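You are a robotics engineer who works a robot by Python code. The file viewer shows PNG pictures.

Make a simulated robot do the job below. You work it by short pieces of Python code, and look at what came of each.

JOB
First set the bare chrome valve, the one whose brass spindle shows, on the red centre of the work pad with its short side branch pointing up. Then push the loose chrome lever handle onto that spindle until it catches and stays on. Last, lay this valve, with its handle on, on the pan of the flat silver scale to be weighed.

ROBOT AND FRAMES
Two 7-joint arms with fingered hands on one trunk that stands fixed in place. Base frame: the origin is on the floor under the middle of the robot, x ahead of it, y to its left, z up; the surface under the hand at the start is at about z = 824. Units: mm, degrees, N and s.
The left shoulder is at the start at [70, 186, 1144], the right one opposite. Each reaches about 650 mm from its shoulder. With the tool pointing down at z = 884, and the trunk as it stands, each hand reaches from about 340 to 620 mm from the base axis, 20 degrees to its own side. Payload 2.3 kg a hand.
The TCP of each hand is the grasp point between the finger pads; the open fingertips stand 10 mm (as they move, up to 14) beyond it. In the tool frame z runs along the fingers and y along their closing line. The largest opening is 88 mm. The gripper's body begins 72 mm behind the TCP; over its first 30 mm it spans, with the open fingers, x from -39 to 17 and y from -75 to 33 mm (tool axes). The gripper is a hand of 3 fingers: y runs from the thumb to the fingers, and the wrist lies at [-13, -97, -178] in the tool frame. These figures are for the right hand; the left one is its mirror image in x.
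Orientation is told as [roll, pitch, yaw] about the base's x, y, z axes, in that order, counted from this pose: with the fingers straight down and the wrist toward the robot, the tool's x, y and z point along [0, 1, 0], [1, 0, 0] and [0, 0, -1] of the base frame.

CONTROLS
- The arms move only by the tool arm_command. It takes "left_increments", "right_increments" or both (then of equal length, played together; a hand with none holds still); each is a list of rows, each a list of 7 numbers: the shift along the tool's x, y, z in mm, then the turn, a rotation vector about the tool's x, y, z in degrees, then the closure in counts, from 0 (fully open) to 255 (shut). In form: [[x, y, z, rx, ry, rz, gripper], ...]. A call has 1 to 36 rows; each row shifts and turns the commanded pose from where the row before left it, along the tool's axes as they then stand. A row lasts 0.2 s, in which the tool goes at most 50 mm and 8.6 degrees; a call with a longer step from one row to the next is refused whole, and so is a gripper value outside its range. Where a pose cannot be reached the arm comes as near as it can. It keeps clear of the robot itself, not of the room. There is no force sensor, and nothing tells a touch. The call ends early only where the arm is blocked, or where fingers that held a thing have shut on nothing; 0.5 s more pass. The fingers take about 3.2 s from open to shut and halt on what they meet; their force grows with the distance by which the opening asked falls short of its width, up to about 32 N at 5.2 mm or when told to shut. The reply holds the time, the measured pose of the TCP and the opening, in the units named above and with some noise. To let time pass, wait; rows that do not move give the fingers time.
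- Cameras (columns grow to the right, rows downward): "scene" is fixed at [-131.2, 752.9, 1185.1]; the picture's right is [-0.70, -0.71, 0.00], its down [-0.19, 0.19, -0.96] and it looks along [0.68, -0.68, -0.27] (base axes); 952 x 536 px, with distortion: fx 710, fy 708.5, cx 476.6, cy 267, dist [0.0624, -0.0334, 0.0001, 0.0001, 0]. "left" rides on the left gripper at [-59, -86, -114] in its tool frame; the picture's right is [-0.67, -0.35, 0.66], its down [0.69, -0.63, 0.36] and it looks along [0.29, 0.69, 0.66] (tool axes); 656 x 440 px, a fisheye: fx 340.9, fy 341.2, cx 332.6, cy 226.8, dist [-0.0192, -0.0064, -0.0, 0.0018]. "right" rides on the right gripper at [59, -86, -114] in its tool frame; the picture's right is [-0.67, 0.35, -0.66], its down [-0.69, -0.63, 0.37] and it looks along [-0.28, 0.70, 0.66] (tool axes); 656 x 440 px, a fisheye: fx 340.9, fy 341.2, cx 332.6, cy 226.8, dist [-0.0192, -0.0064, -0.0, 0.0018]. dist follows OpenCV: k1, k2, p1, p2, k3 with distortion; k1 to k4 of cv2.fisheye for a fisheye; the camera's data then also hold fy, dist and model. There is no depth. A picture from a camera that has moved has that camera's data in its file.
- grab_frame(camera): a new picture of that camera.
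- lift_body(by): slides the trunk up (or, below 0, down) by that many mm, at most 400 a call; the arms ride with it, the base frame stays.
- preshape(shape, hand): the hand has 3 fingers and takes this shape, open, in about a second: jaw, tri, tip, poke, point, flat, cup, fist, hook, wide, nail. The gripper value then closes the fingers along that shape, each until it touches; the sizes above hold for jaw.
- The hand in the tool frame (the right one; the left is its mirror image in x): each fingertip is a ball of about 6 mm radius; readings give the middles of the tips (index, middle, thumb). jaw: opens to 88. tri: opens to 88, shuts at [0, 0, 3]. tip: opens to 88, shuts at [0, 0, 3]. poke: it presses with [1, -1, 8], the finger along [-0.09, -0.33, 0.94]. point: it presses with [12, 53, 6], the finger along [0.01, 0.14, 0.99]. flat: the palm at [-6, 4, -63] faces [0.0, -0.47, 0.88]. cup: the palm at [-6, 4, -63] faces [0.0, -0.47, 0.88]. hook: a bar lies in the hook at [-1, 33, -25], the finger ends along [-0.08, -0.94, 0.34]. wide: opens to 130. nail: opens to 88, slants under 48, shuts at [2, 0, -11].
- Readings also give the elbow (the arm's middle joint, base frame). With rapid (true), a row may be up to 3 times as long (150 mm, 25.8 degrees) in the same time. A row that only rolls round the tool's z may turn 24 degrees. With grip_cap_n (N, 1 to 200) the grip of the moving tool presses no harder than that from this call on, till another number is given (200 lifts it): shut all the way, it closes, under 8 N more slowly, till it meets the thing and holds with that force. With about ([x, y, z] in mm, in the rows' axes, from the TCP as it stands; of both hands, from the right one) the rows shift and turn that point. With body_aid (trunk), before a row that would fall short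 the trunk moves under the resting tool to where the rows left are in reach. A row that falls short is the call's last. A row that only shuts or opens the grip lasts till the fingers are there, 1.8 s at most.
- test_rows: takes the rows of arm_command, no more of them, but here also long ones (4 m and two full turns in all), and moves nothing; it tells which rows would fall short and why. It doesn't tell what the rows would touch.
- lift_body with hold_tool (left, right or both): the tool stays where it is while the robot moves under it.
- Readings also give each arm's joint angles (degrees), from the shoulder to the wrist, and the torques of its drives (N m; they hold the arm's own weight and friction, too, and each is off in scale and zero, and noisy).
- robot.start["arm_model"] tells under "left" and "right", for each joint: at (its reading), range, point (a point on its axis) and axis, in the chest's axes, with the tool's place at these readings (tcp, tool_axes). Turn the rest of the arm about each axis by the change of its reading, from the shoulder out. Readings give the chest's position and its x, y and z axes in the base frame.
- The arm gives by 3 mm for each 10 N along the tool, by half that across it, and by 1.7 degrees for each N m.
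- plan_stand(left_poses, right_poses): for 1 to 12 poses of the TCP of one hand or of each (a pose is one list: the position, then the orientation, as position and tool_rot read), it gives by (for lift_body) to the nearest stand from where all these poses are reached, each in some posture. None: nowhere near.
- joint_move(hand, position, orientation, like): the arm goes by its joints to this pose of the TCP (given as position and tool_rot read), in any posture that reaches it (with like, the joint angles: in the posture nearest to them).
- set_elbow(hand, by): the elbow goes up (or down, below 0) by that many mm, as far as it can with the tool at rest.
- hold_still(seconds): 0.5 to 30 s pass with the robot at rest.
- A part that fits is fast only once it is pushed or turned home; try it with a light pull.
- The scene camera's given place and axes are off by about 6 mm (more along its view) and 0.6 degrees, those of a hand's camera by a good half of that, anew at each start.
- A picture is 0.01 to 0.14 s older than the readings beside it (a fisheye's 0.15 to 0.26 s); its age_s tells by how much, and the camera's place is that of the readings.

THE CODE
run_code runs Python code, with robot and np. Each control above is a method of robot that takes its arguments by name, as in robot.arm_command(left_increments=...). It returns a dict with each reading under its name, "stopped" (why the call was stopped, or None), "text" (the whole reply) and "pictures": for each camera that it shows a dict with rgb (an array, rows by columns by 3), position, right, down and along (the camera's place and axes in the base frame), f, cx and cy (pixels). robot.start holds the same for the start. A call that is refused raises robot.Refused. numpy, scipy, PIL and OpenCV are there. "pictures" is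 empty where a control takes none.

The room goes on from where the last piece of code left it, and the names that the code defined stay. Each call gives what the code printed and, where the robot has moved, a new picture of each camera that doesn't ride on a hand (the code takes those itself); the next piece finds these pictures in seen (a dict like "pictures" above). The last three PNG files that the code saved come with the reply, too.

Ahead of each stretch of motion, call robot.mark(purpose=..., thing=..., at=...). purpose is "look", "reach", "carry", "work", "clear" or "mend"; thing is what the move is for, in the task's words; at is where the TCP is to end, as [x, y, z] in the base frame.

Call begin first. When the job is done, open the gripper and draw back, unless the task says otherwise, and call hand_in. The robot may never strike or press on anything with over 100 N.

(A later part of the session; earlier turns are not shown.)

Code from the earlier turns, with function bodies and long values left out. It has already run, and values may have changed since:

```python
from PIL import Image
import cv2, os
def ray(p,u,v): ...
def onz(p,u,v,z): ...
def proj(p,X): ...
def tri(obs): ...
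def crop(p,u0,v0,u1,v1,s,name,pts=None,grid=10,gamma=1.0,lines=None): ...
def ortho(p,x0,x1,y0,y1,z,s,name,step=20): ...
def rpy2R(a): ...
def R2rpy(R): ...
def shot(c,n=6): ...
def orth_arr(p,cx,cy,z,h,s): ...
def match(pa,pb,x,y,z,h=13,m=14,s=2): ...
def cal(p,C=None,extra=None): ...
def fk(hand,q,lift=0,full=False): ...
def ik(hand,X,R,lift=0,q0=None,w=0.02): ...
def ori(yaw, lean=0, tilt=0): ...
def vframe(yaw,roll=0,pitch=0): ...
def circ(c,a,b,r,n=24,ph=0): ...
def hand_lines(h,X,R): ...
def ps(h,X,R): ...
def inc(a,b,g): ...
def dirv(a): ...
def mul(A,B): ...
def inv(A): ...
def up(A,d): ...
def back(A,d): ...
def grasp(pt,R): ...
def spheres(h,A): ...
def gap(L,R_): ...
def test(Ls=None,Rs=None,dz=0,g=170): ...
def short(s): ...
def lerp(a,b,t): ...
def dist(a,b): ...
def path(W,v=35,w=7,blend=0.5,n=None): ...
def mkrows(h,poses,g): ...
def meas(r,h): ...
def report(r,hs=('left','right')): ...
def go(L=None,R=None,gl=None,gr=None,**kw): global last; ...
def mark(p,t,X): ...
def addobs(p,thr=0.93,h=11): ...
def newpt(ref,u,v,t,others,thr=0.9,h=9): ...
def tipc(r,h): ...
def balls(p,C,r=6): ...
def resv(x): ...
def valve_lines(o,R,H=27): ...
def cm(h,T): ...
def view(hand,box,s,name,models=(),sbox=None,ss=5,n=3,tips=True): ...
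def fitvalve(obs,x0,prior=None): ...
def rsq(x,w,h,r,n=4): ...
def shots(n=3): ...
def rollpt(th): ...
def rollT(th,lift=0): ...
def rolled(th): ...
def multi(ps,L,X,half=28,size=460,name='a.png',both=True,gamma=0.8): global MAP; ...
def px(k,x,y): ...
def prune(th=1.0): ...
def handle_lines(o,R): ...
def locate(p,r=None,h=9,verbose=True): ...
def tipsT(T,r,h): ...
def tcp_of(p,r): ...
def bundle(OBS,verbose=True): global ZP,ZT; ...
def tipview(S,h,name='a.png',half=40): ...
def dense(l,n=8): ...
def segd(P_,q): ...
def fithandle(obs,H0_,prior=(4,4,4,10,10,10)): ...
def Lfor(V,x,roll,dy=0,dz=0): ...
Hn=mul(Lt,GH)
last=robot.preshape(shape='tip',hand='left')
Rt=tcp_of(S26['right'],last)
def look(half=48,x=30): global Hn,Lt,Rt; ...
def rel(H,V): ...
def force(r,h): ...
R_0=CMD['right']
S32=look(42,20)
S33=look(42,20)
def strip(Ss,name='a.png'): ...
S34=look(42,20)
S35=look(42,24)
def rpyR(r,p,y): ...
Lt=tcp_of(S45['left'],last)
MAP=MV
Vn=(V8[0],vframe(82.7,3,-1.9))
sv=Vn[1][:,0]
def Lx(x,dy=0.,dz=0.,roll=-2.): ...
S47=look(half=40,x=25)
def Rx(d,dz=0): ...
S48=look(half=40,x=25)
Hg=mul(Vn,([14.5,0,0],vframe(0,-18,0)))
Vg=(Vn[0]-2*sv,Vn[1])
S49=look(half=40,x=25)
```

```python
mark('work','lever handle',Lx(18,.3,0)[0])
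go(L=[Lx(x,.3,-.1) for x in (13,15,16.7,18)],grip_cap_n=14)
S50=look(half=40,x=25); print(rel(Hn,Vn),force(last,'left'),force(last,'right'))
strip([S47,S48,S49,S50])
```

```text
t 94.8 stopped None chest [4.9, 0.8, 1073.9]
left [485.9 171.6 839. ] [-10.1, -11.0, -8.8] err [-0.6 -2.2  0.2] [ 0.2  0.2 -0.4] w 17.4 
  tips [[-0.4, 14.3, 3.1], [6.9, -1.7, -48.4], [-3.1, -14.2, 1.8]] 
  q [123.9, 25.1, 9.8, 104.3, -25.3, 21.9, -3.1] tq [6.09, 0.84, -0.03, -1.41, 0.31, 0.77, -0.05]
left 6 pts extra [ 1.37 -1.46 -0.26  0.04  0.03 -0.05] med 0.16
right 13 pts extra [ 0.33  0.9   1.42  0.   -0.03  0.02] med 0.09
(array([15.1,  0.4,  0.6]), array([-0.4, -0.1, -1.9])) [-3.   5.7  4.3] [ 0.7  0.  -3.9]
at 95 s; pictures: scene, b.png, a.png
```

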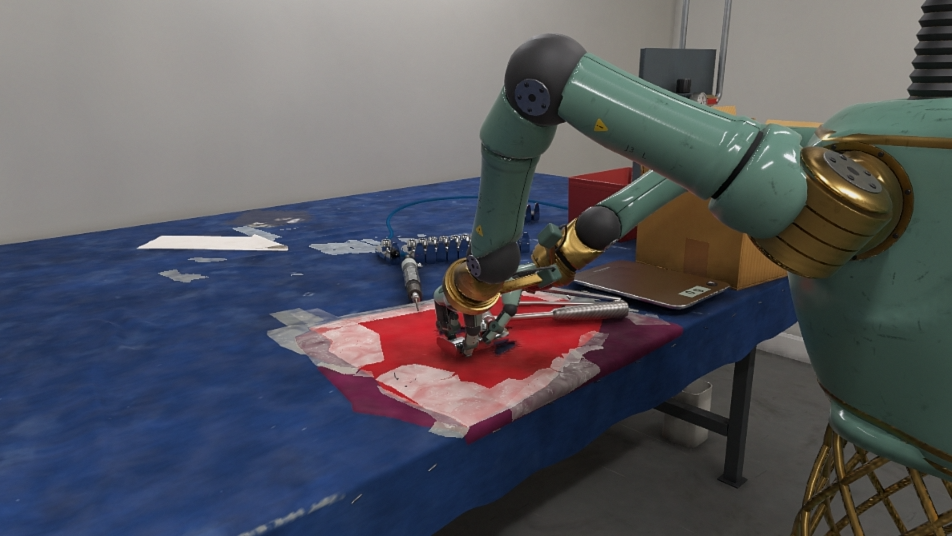

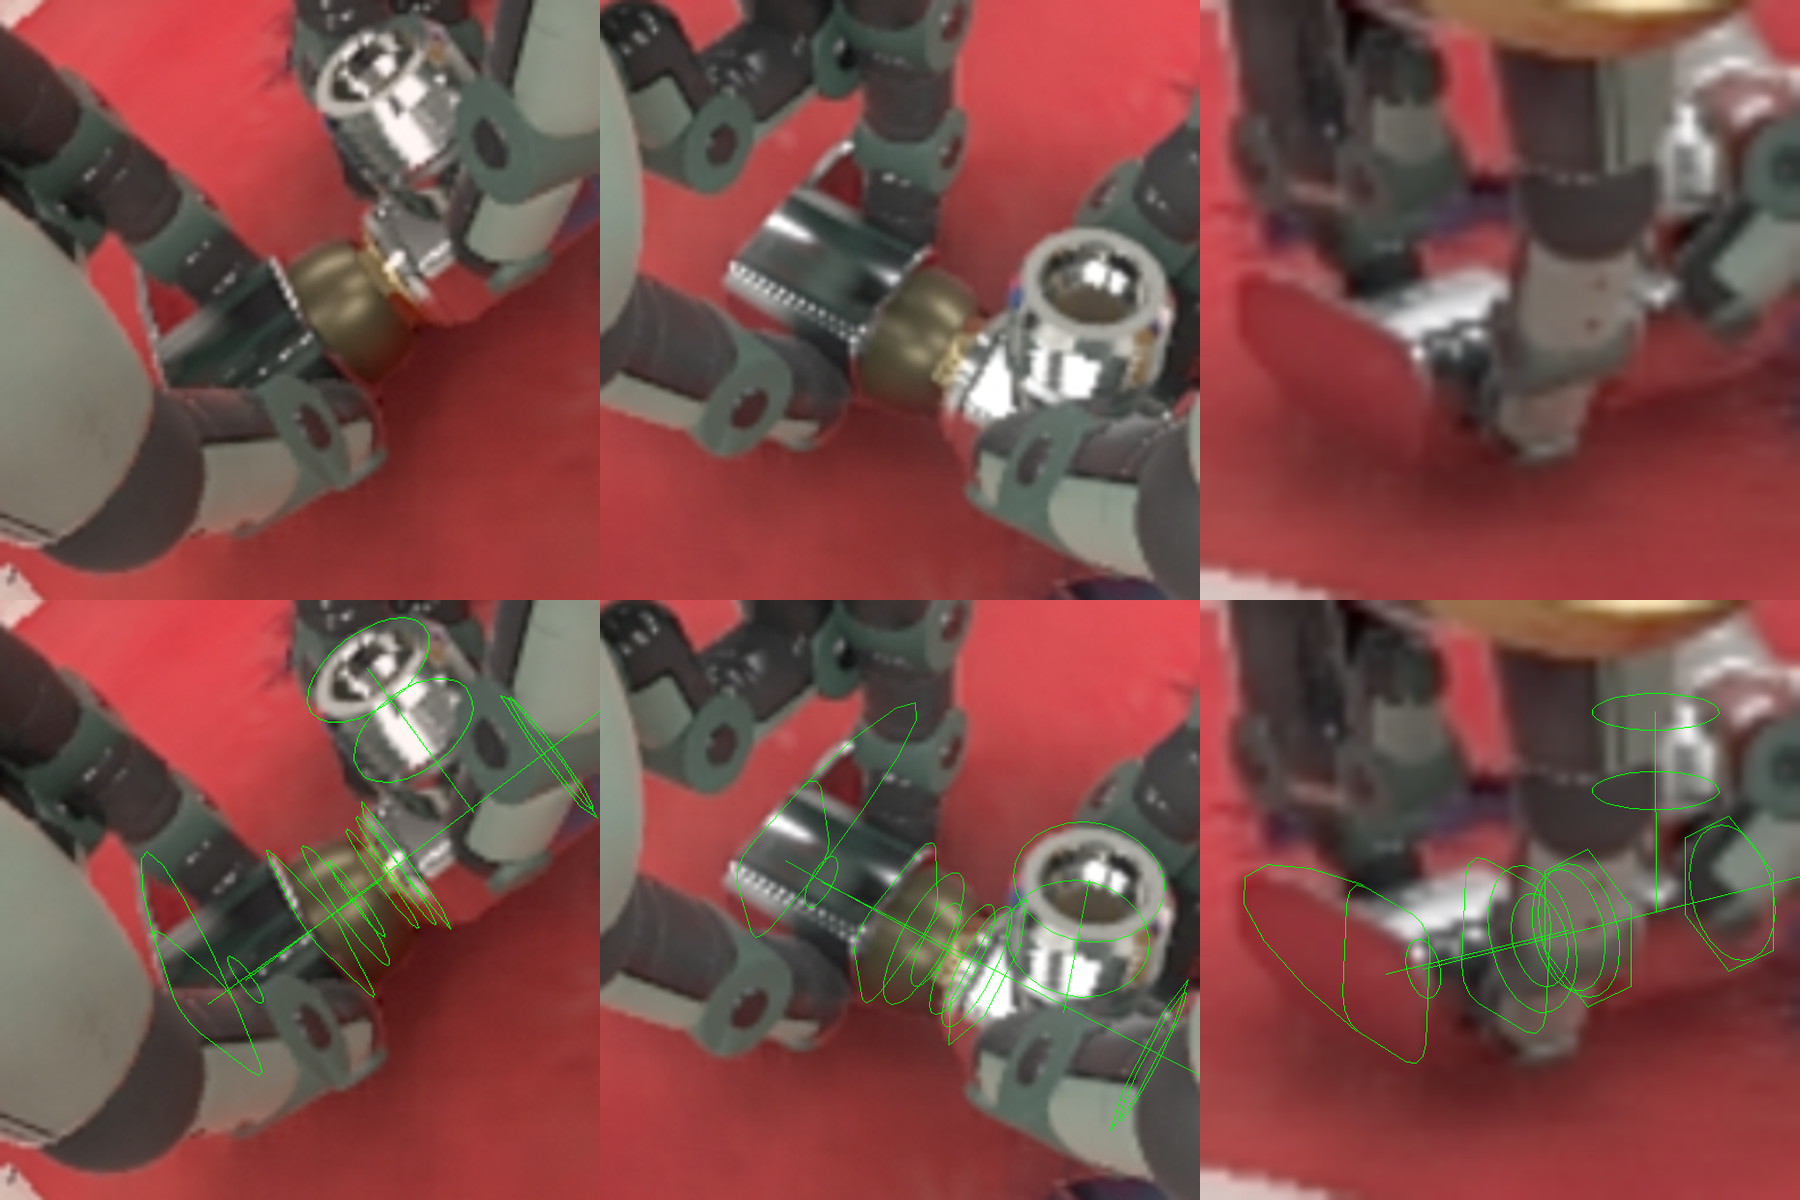

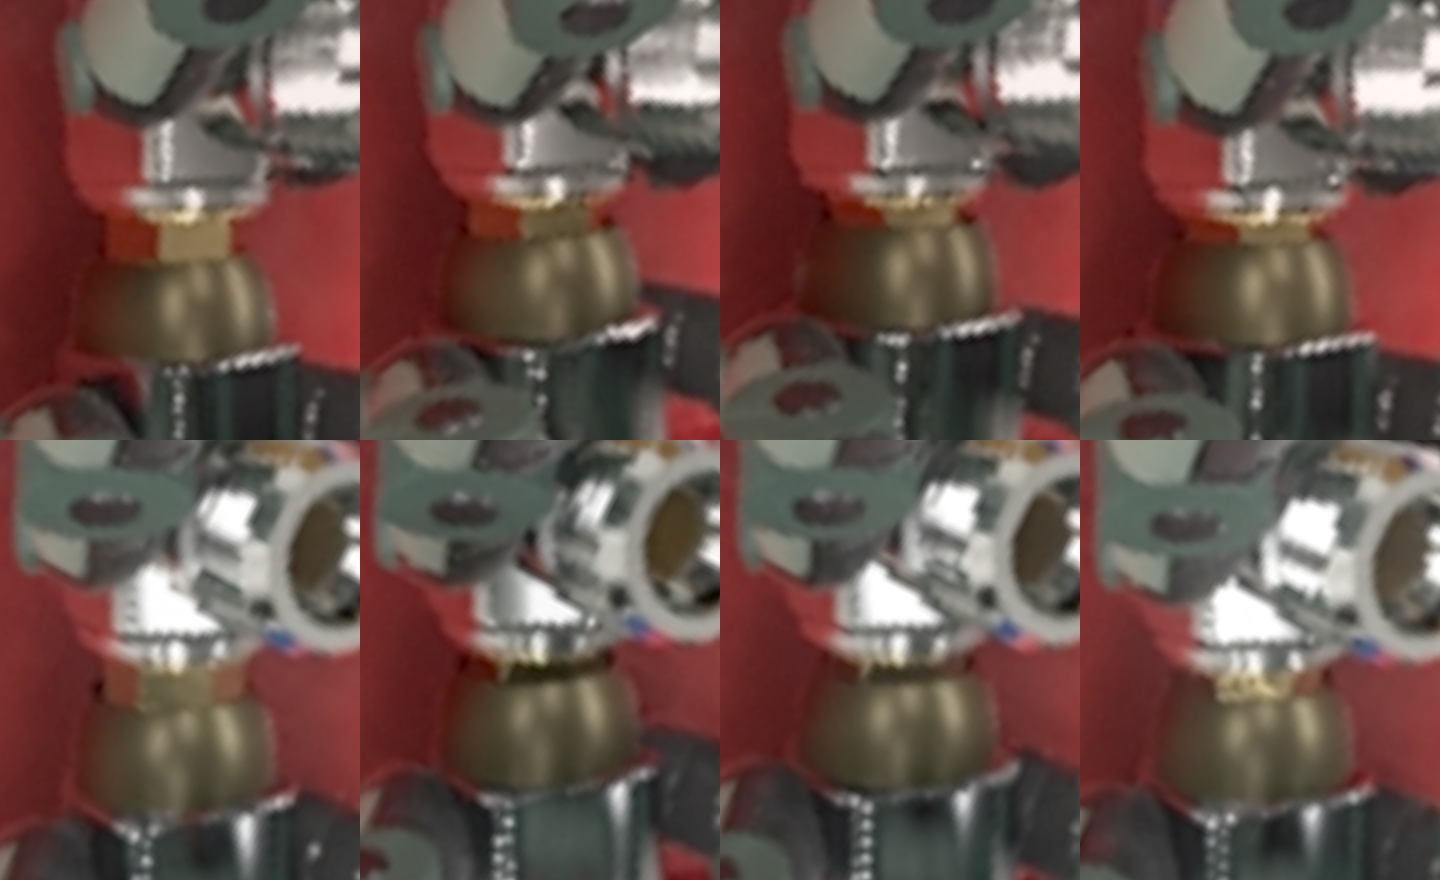

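```python
def strip2(Ss,name='a.png',s=0.05):
    rows=[]
    for c in ('left','right'):
        ims=[]
        for S in Ss:
            p=cal(S[c]); X=Vn[0]+sv*17; d=X-p['position']; w=np.cross(d,sv); w/=np.linalg.norm(w)
            g=np.arange(-13,14,s); gg=np.arange(-8,8,s); A_,B_=np.meshgrid(gg,g)
            uv=proj(p,X+np.outer(B_.ravel(),sv)+np.outer(A_.ravel(),w)).astype(np.float32)
            ims.append((255*(cv2.remap(p['rgb'],uv[:,0].reshape(A_.shape),uv[:,1].reshape(A_.shape),cv2.INTER_CUBIC)/255)**.6).astype(np.uint8))
        rows.append(np.hstack(ims))
    Image.fromarray(np.vstack(rows)).save(name)
S51=shots()
for c in ('left','right'): locate(S51[c])
strip2([S32,S33,S47,S48,S49,S51])
crop(S51['scene'],365,225,445,275,14,'b.png',gamma=.7)
strip([S33,S34,S35],'c.png')
```

```text
left 6 pts extra [ 1.37 -1.46 -0.26  0.04  0.03 -0.05] med 0.17
right 13 pts extra [ 0.33  0.9   1.42  0.   -0.03  0.02] med 0.09
at 95 s; pictures: a.png, b.png, c.png
```

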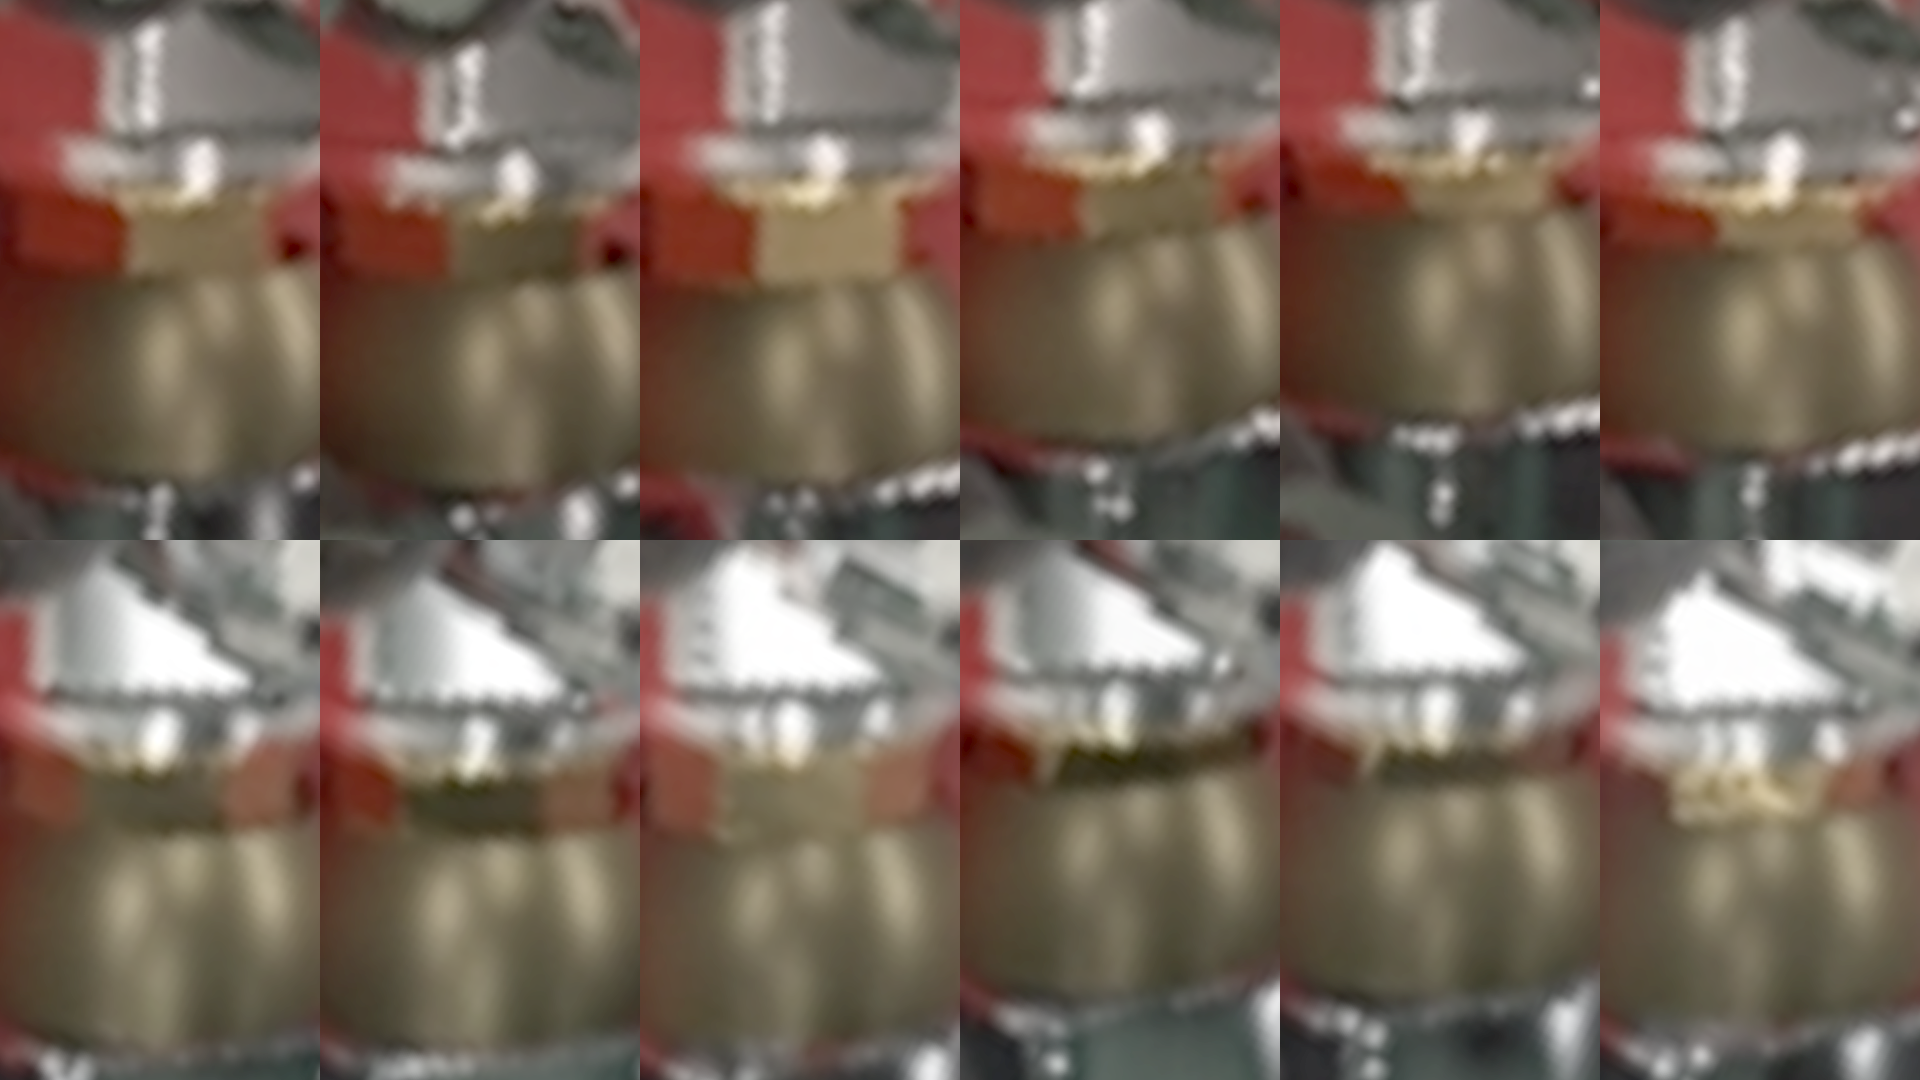

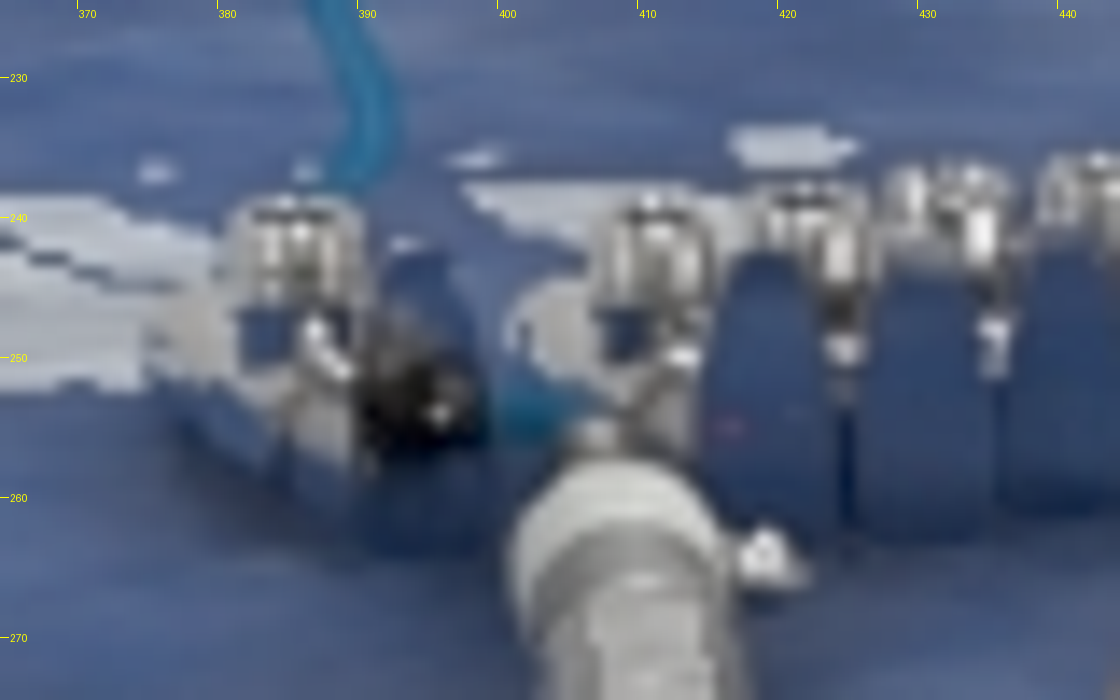

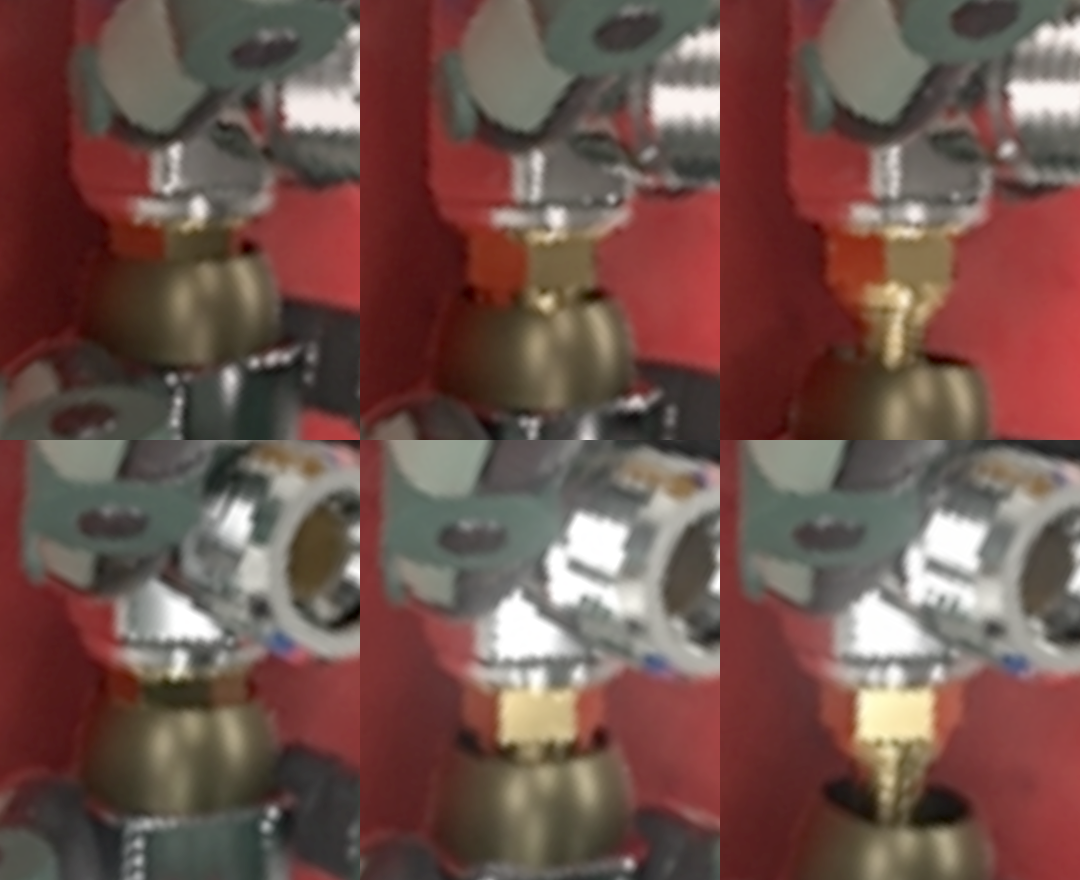

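```python
mark('clear','lever handle',Lx(14,.3,0)[0])
go(L=[Lx(x,.3,0) for x in (15.5,14,14,14)],gl=[255,190,165,165])
S52=look(half=40,x=25); print(force(last,'left'),force(last,'right'))
strip2([S33,S47,S48,S49,S51,S52])
```

```text
t 96.3 stopped None chest [5.2, 1.2, 1072.0]
left [486.8 168.4 839.4] [-10.1, -11.2, -8.5] err [ 0.8 -1.4  0.7] [ 0.1 -0.  -0.1] w 31.2 
  tips [[0.2, 22.5, 2.6], [7.2, -2.4, -39.9], [-0.7, -21.7, 1.6]] 
  q [124.0, 24.0, 9.7, 104.5, -24.3, 22.5, -3.0] tq [5.41, -1.69, 1.37, -0.79, -0.02, 0.54, 0.03]
left 4 pts extra [ 0.21 -0.48 -1.31  0.04 -0.03  0.01] med 0.13
right 13 pts extra [-0.07  1.39 -0.1   0.02 -0.11  0.14] med 0.15
[-0.6 -0.  -0. ] [ 0.2  1.2 -2. ]
at 96 s; pictures: scene, b.png, a.png
```

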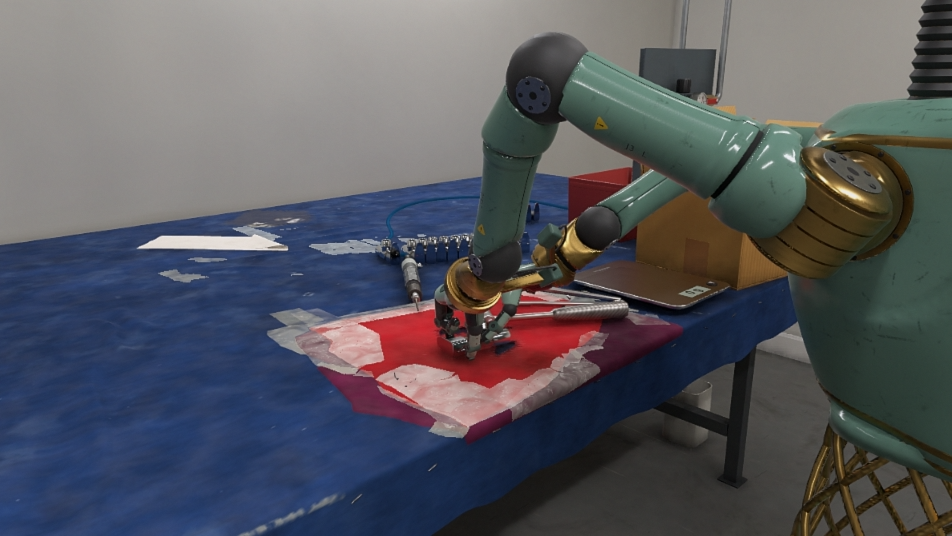

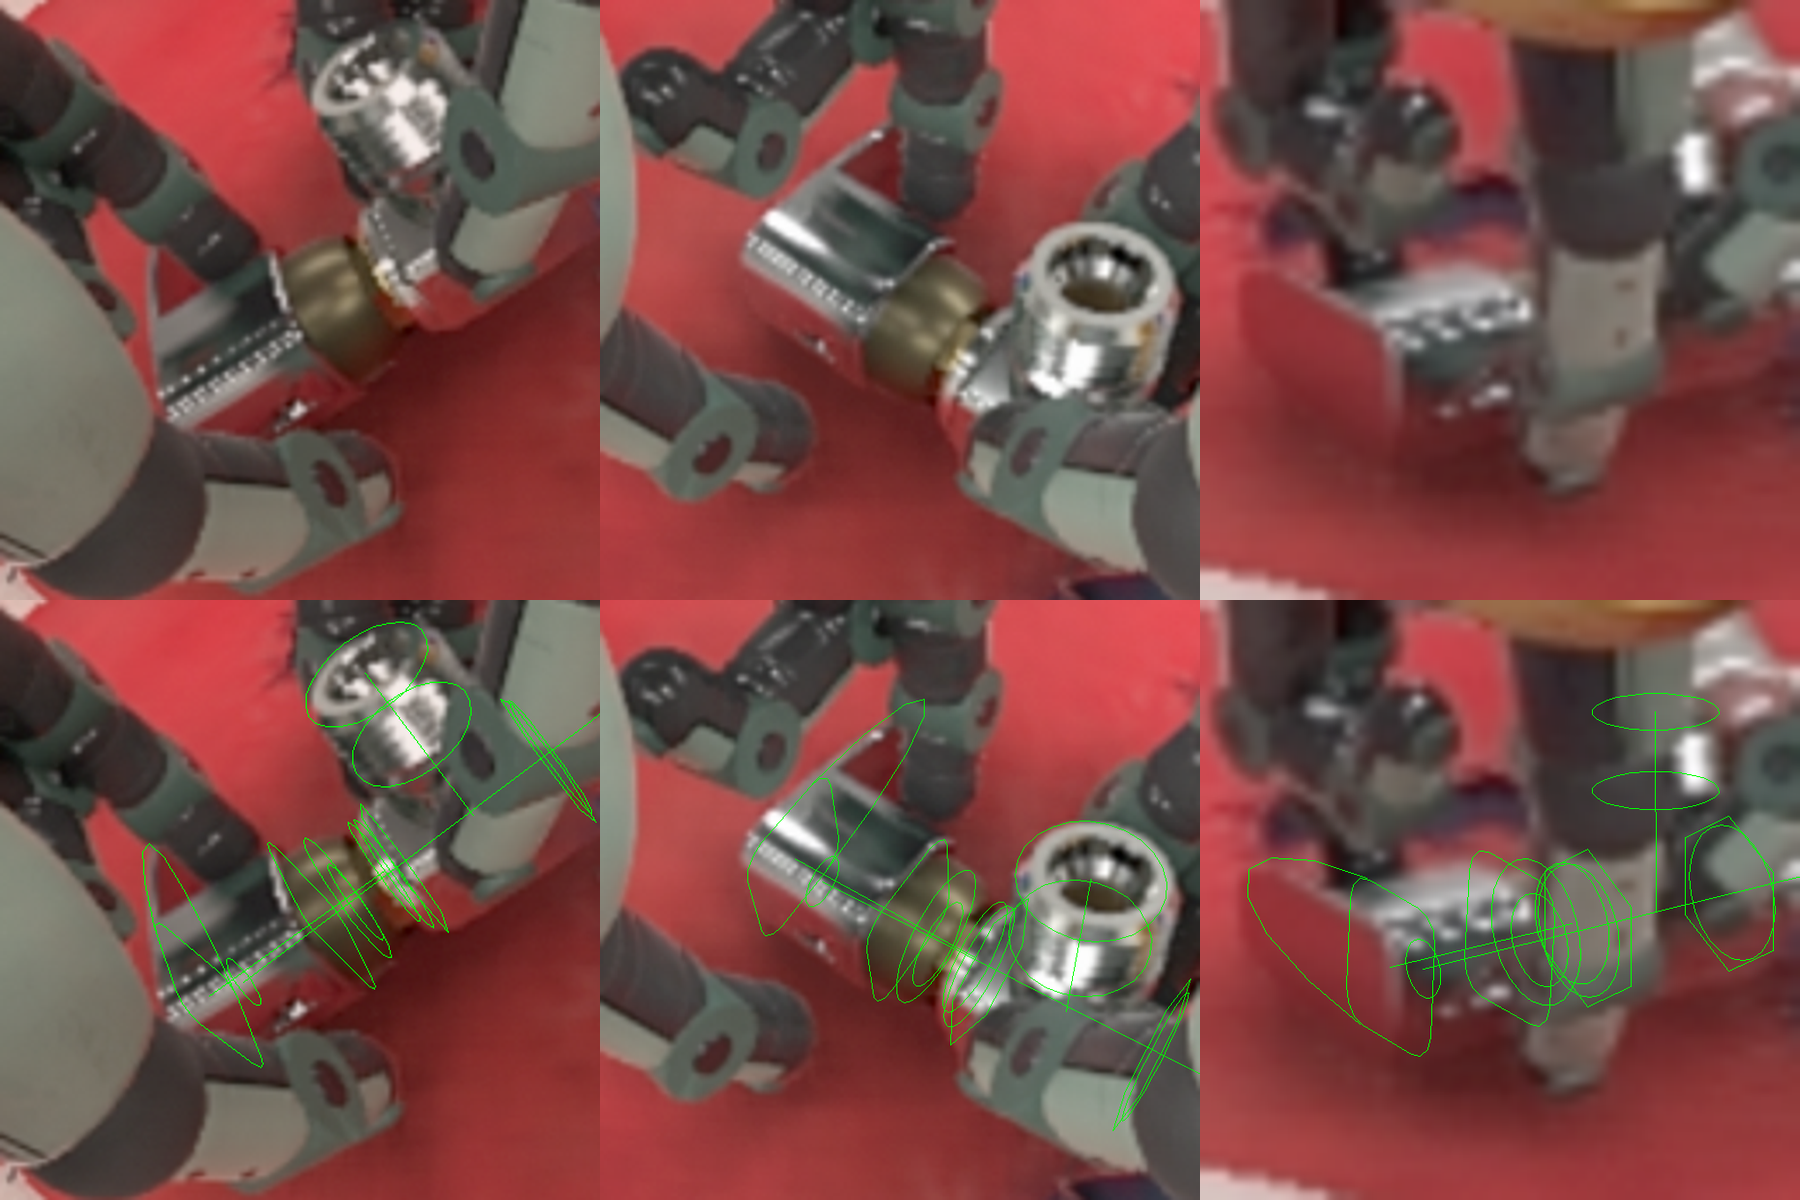

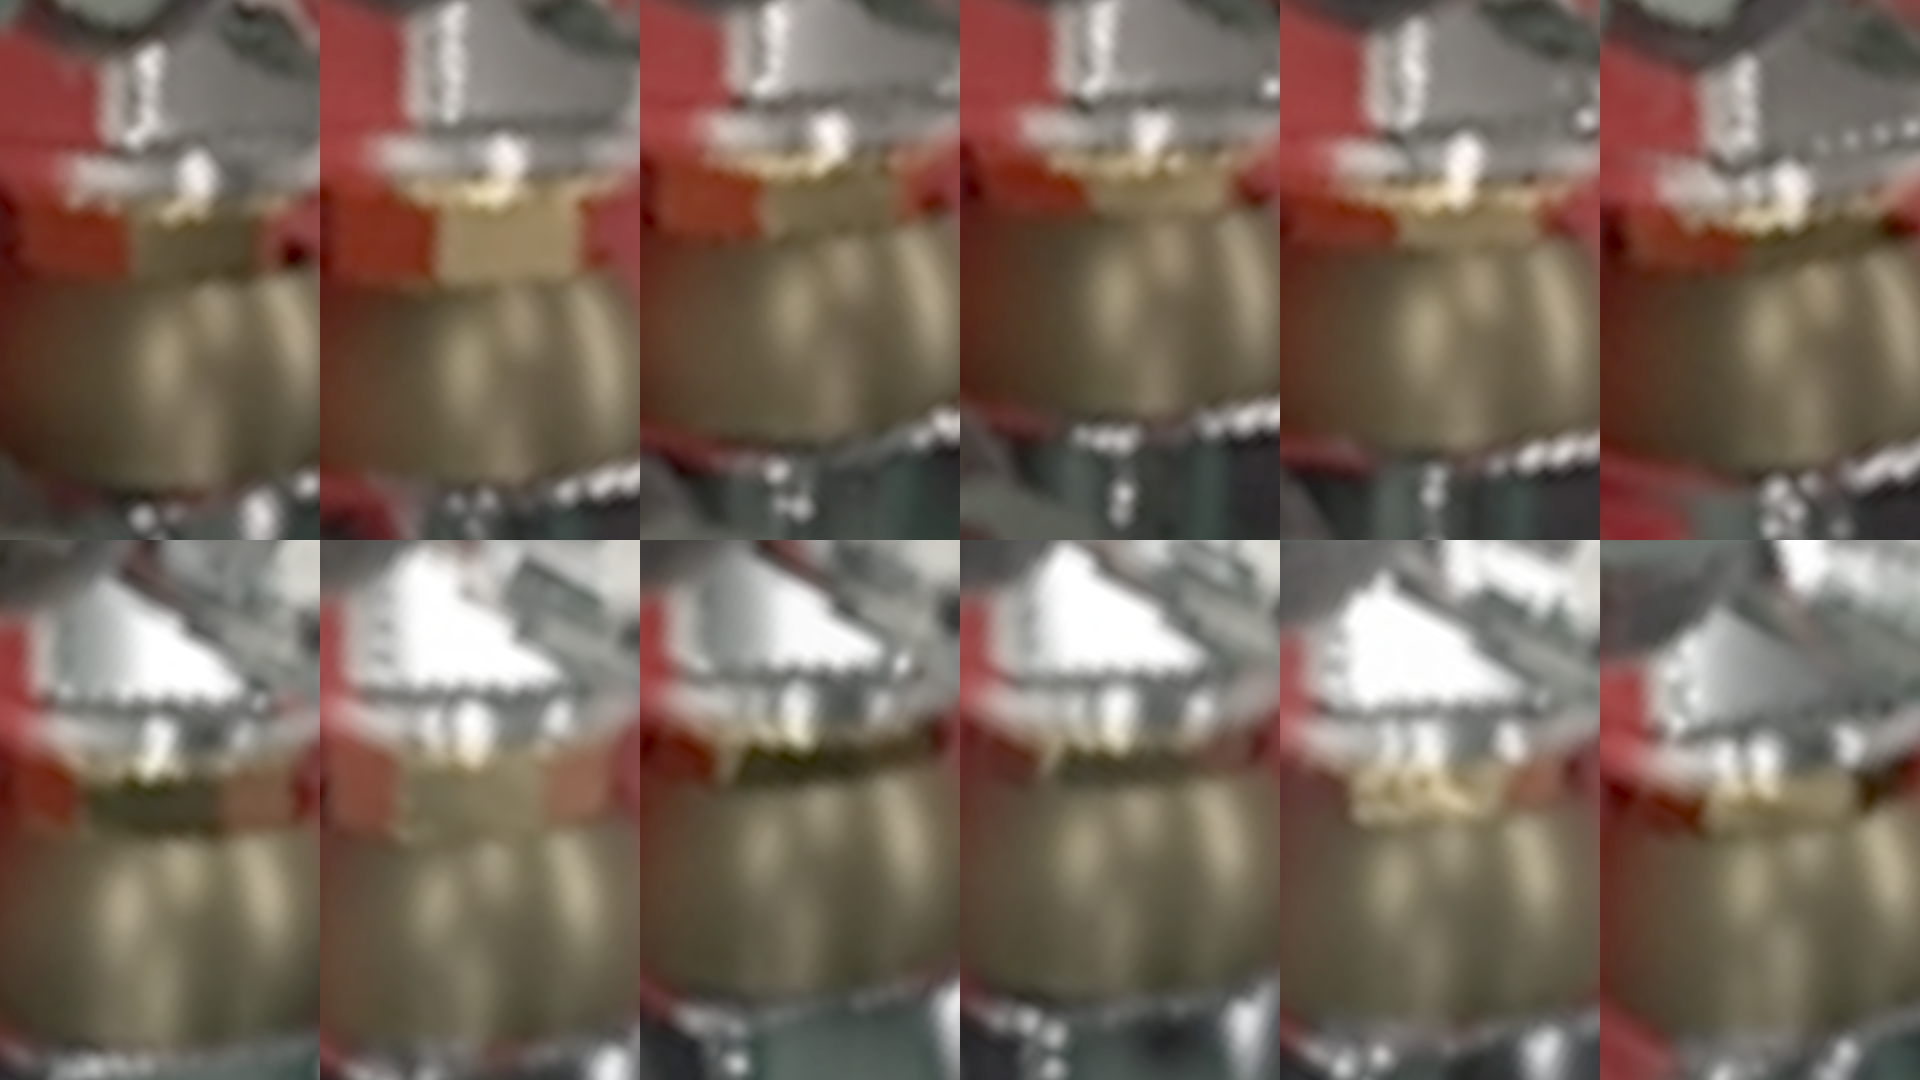

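```python
Vg=(Vn[0]+[0.5,0,0],vframe(75,5,-1.5)); Hg=mul((Vg[0],vframe(75,0,-1.5)),([15.5,0,0],vframe(0,-3,0)))
multi(S52.values(),valve_lines(*Vg,H=28)+handle_lines(*Hg),Vg[0]+Vg[1]@[12,-4,5],half=52,size=660,name='a.png',gamma=.7)
print((tipsT(Rt,last,'right')-Vg[0])@Vg[1]); report(last,['right'])
Image.fromarray(np.hstack([S52['left']['rgb'],S52['right']['rgb']])).save('b.png')
```

```text
[[  5.99722689  -8.62221837   6.24951198]
 [ -5.61220659 -13.73694195  -2.03485021]
 [ -1.96893787  12.90002236   5.32033334]]
t 96.3 stopped None chest [5.2, 1.2, 1072.0]
right [482.9 136.2 845. ] [37.7, 3.3, -1.4] err [-2.3 -0.4  2.8] [0.  0.  0.1] w 13.3 
  tips [[4.9, 10.4, 3.3], [-10.1, 12.5, 2.9], [2.4, -12.4, 2.1]] 
  q [94.4, -4.1, 58.1, 70.1, 53.3, 27.3, -54.9] tq [4.48, 0.38, 1.07, -0.23, 0.04, 0.16, -0.09]
at 96 s; pictures: a.png, b.png
```

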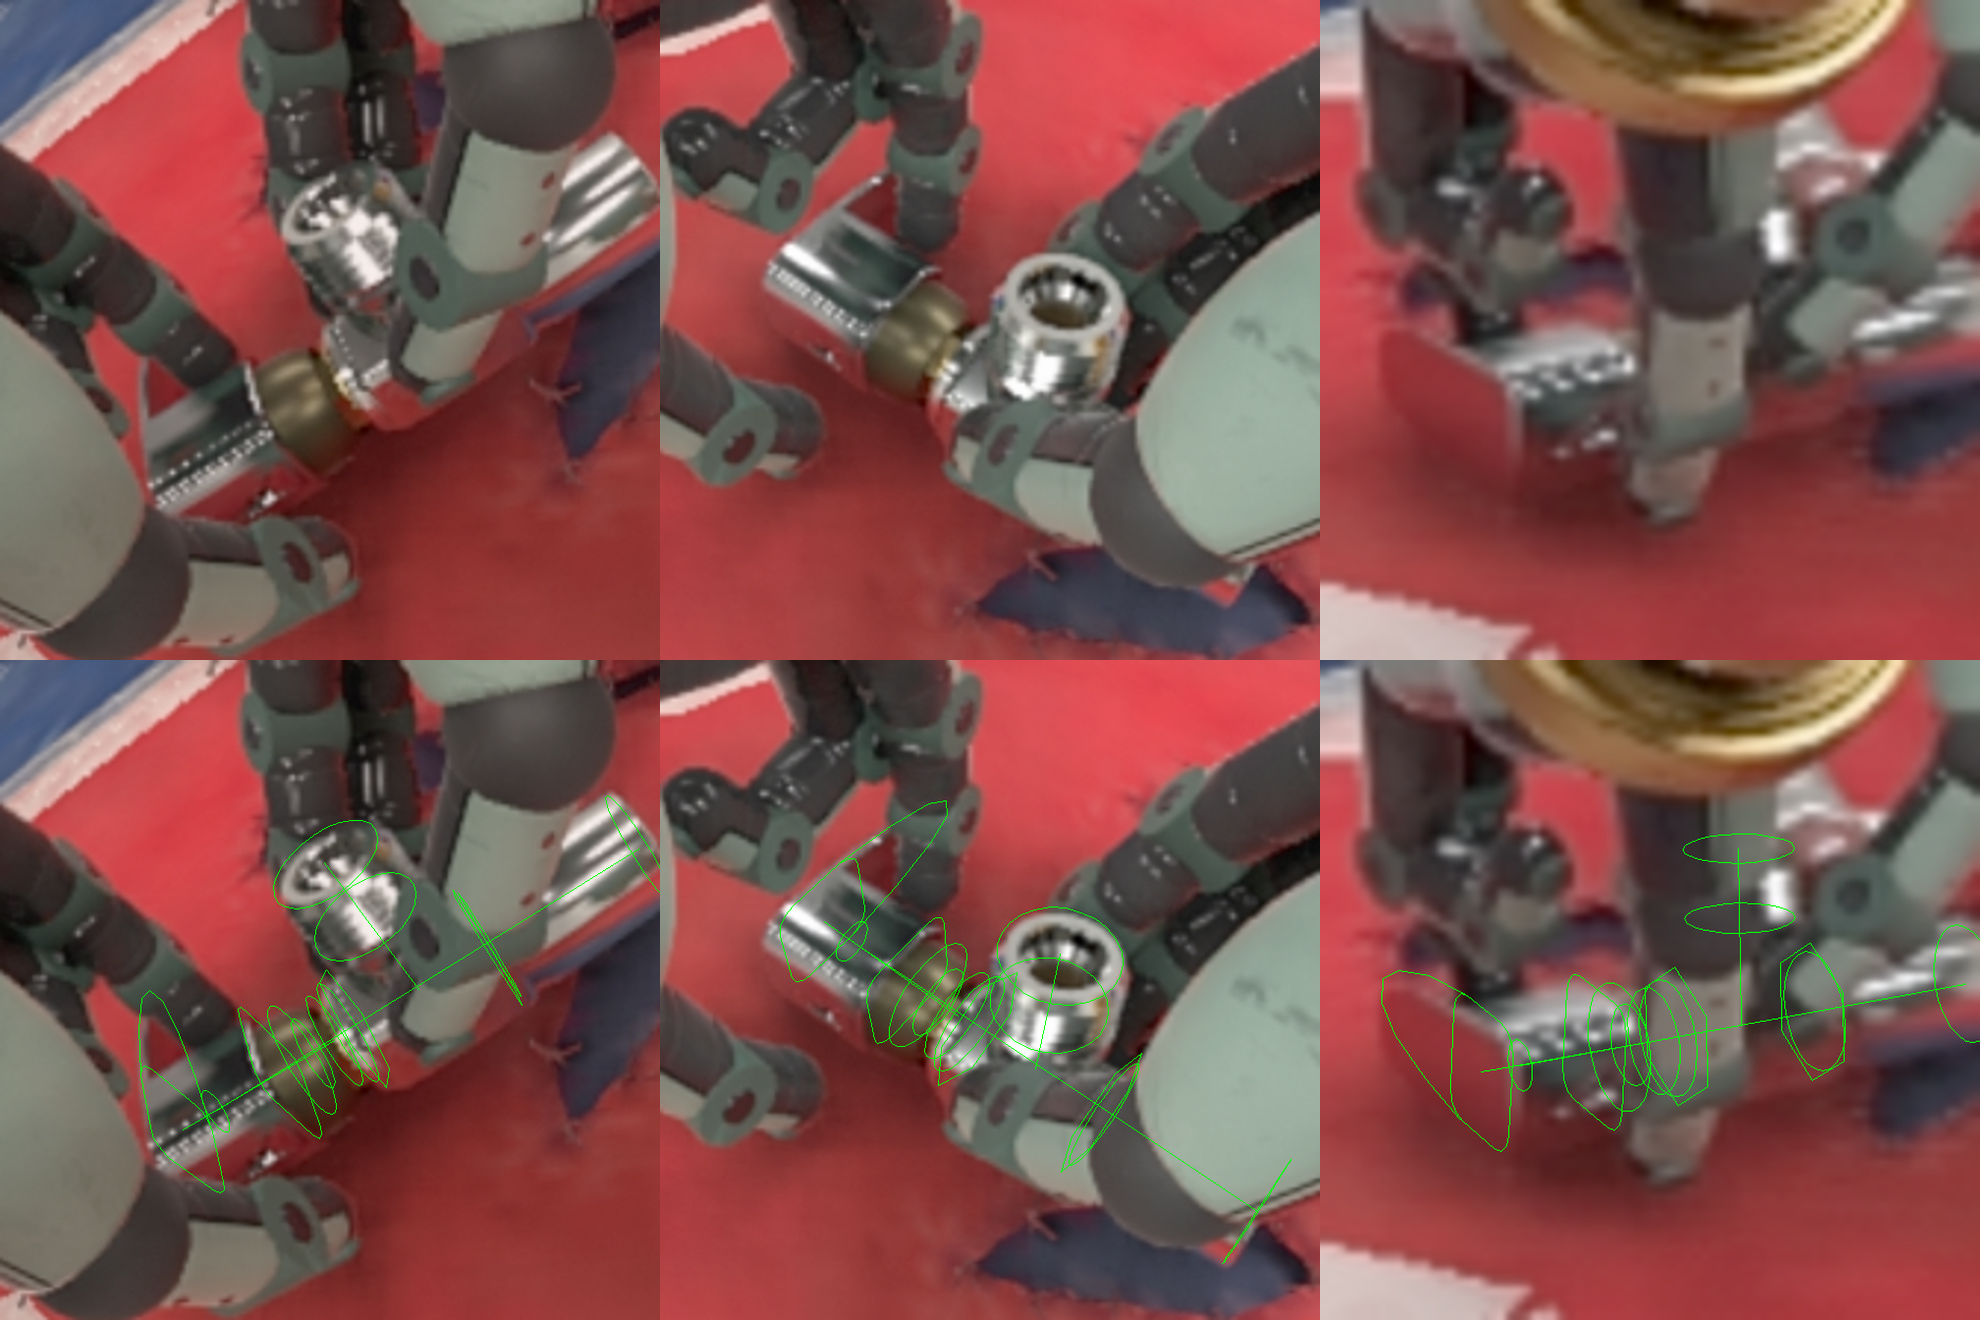

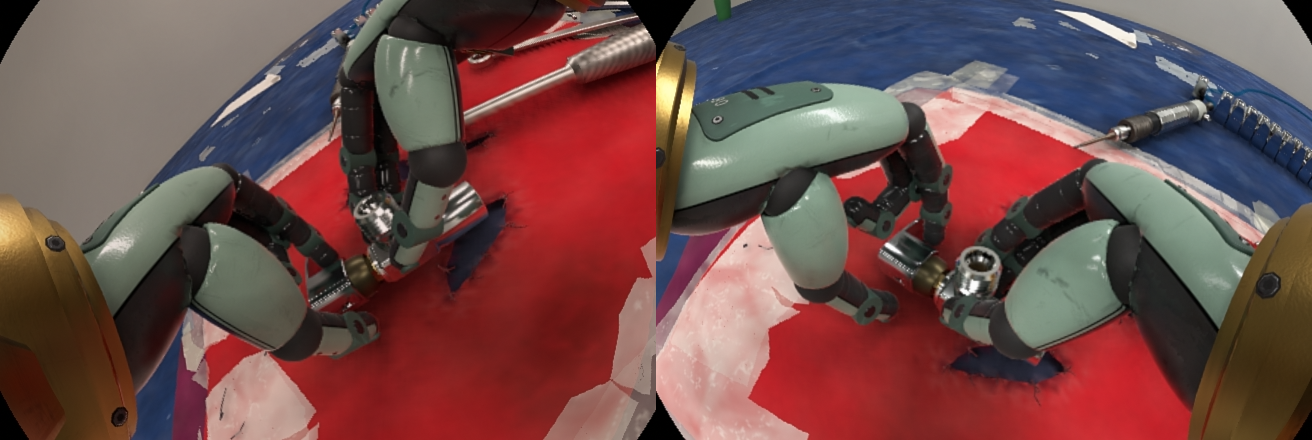

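```python
X=Vg[0]+Vg[1]@[20,-4,8]
multi(S51.values(),[],X,half=38,size=660,name='a.png',gamma=.7,both=False); M51=MAP
multi(S52.values(),[],X,half=38,size=660,name='b.png',gamma=.7,both=False); M52=MAP
multi([S49['left'],S51['left'],S52['left']],[],Vg[0]+Vg[1]@[-20,0,5],half=38,size=660,name='c.png',gamma=.7,both=False); M5=MAP
```

```text
at 96 s; pictures: a.png, b.png, c.png
```

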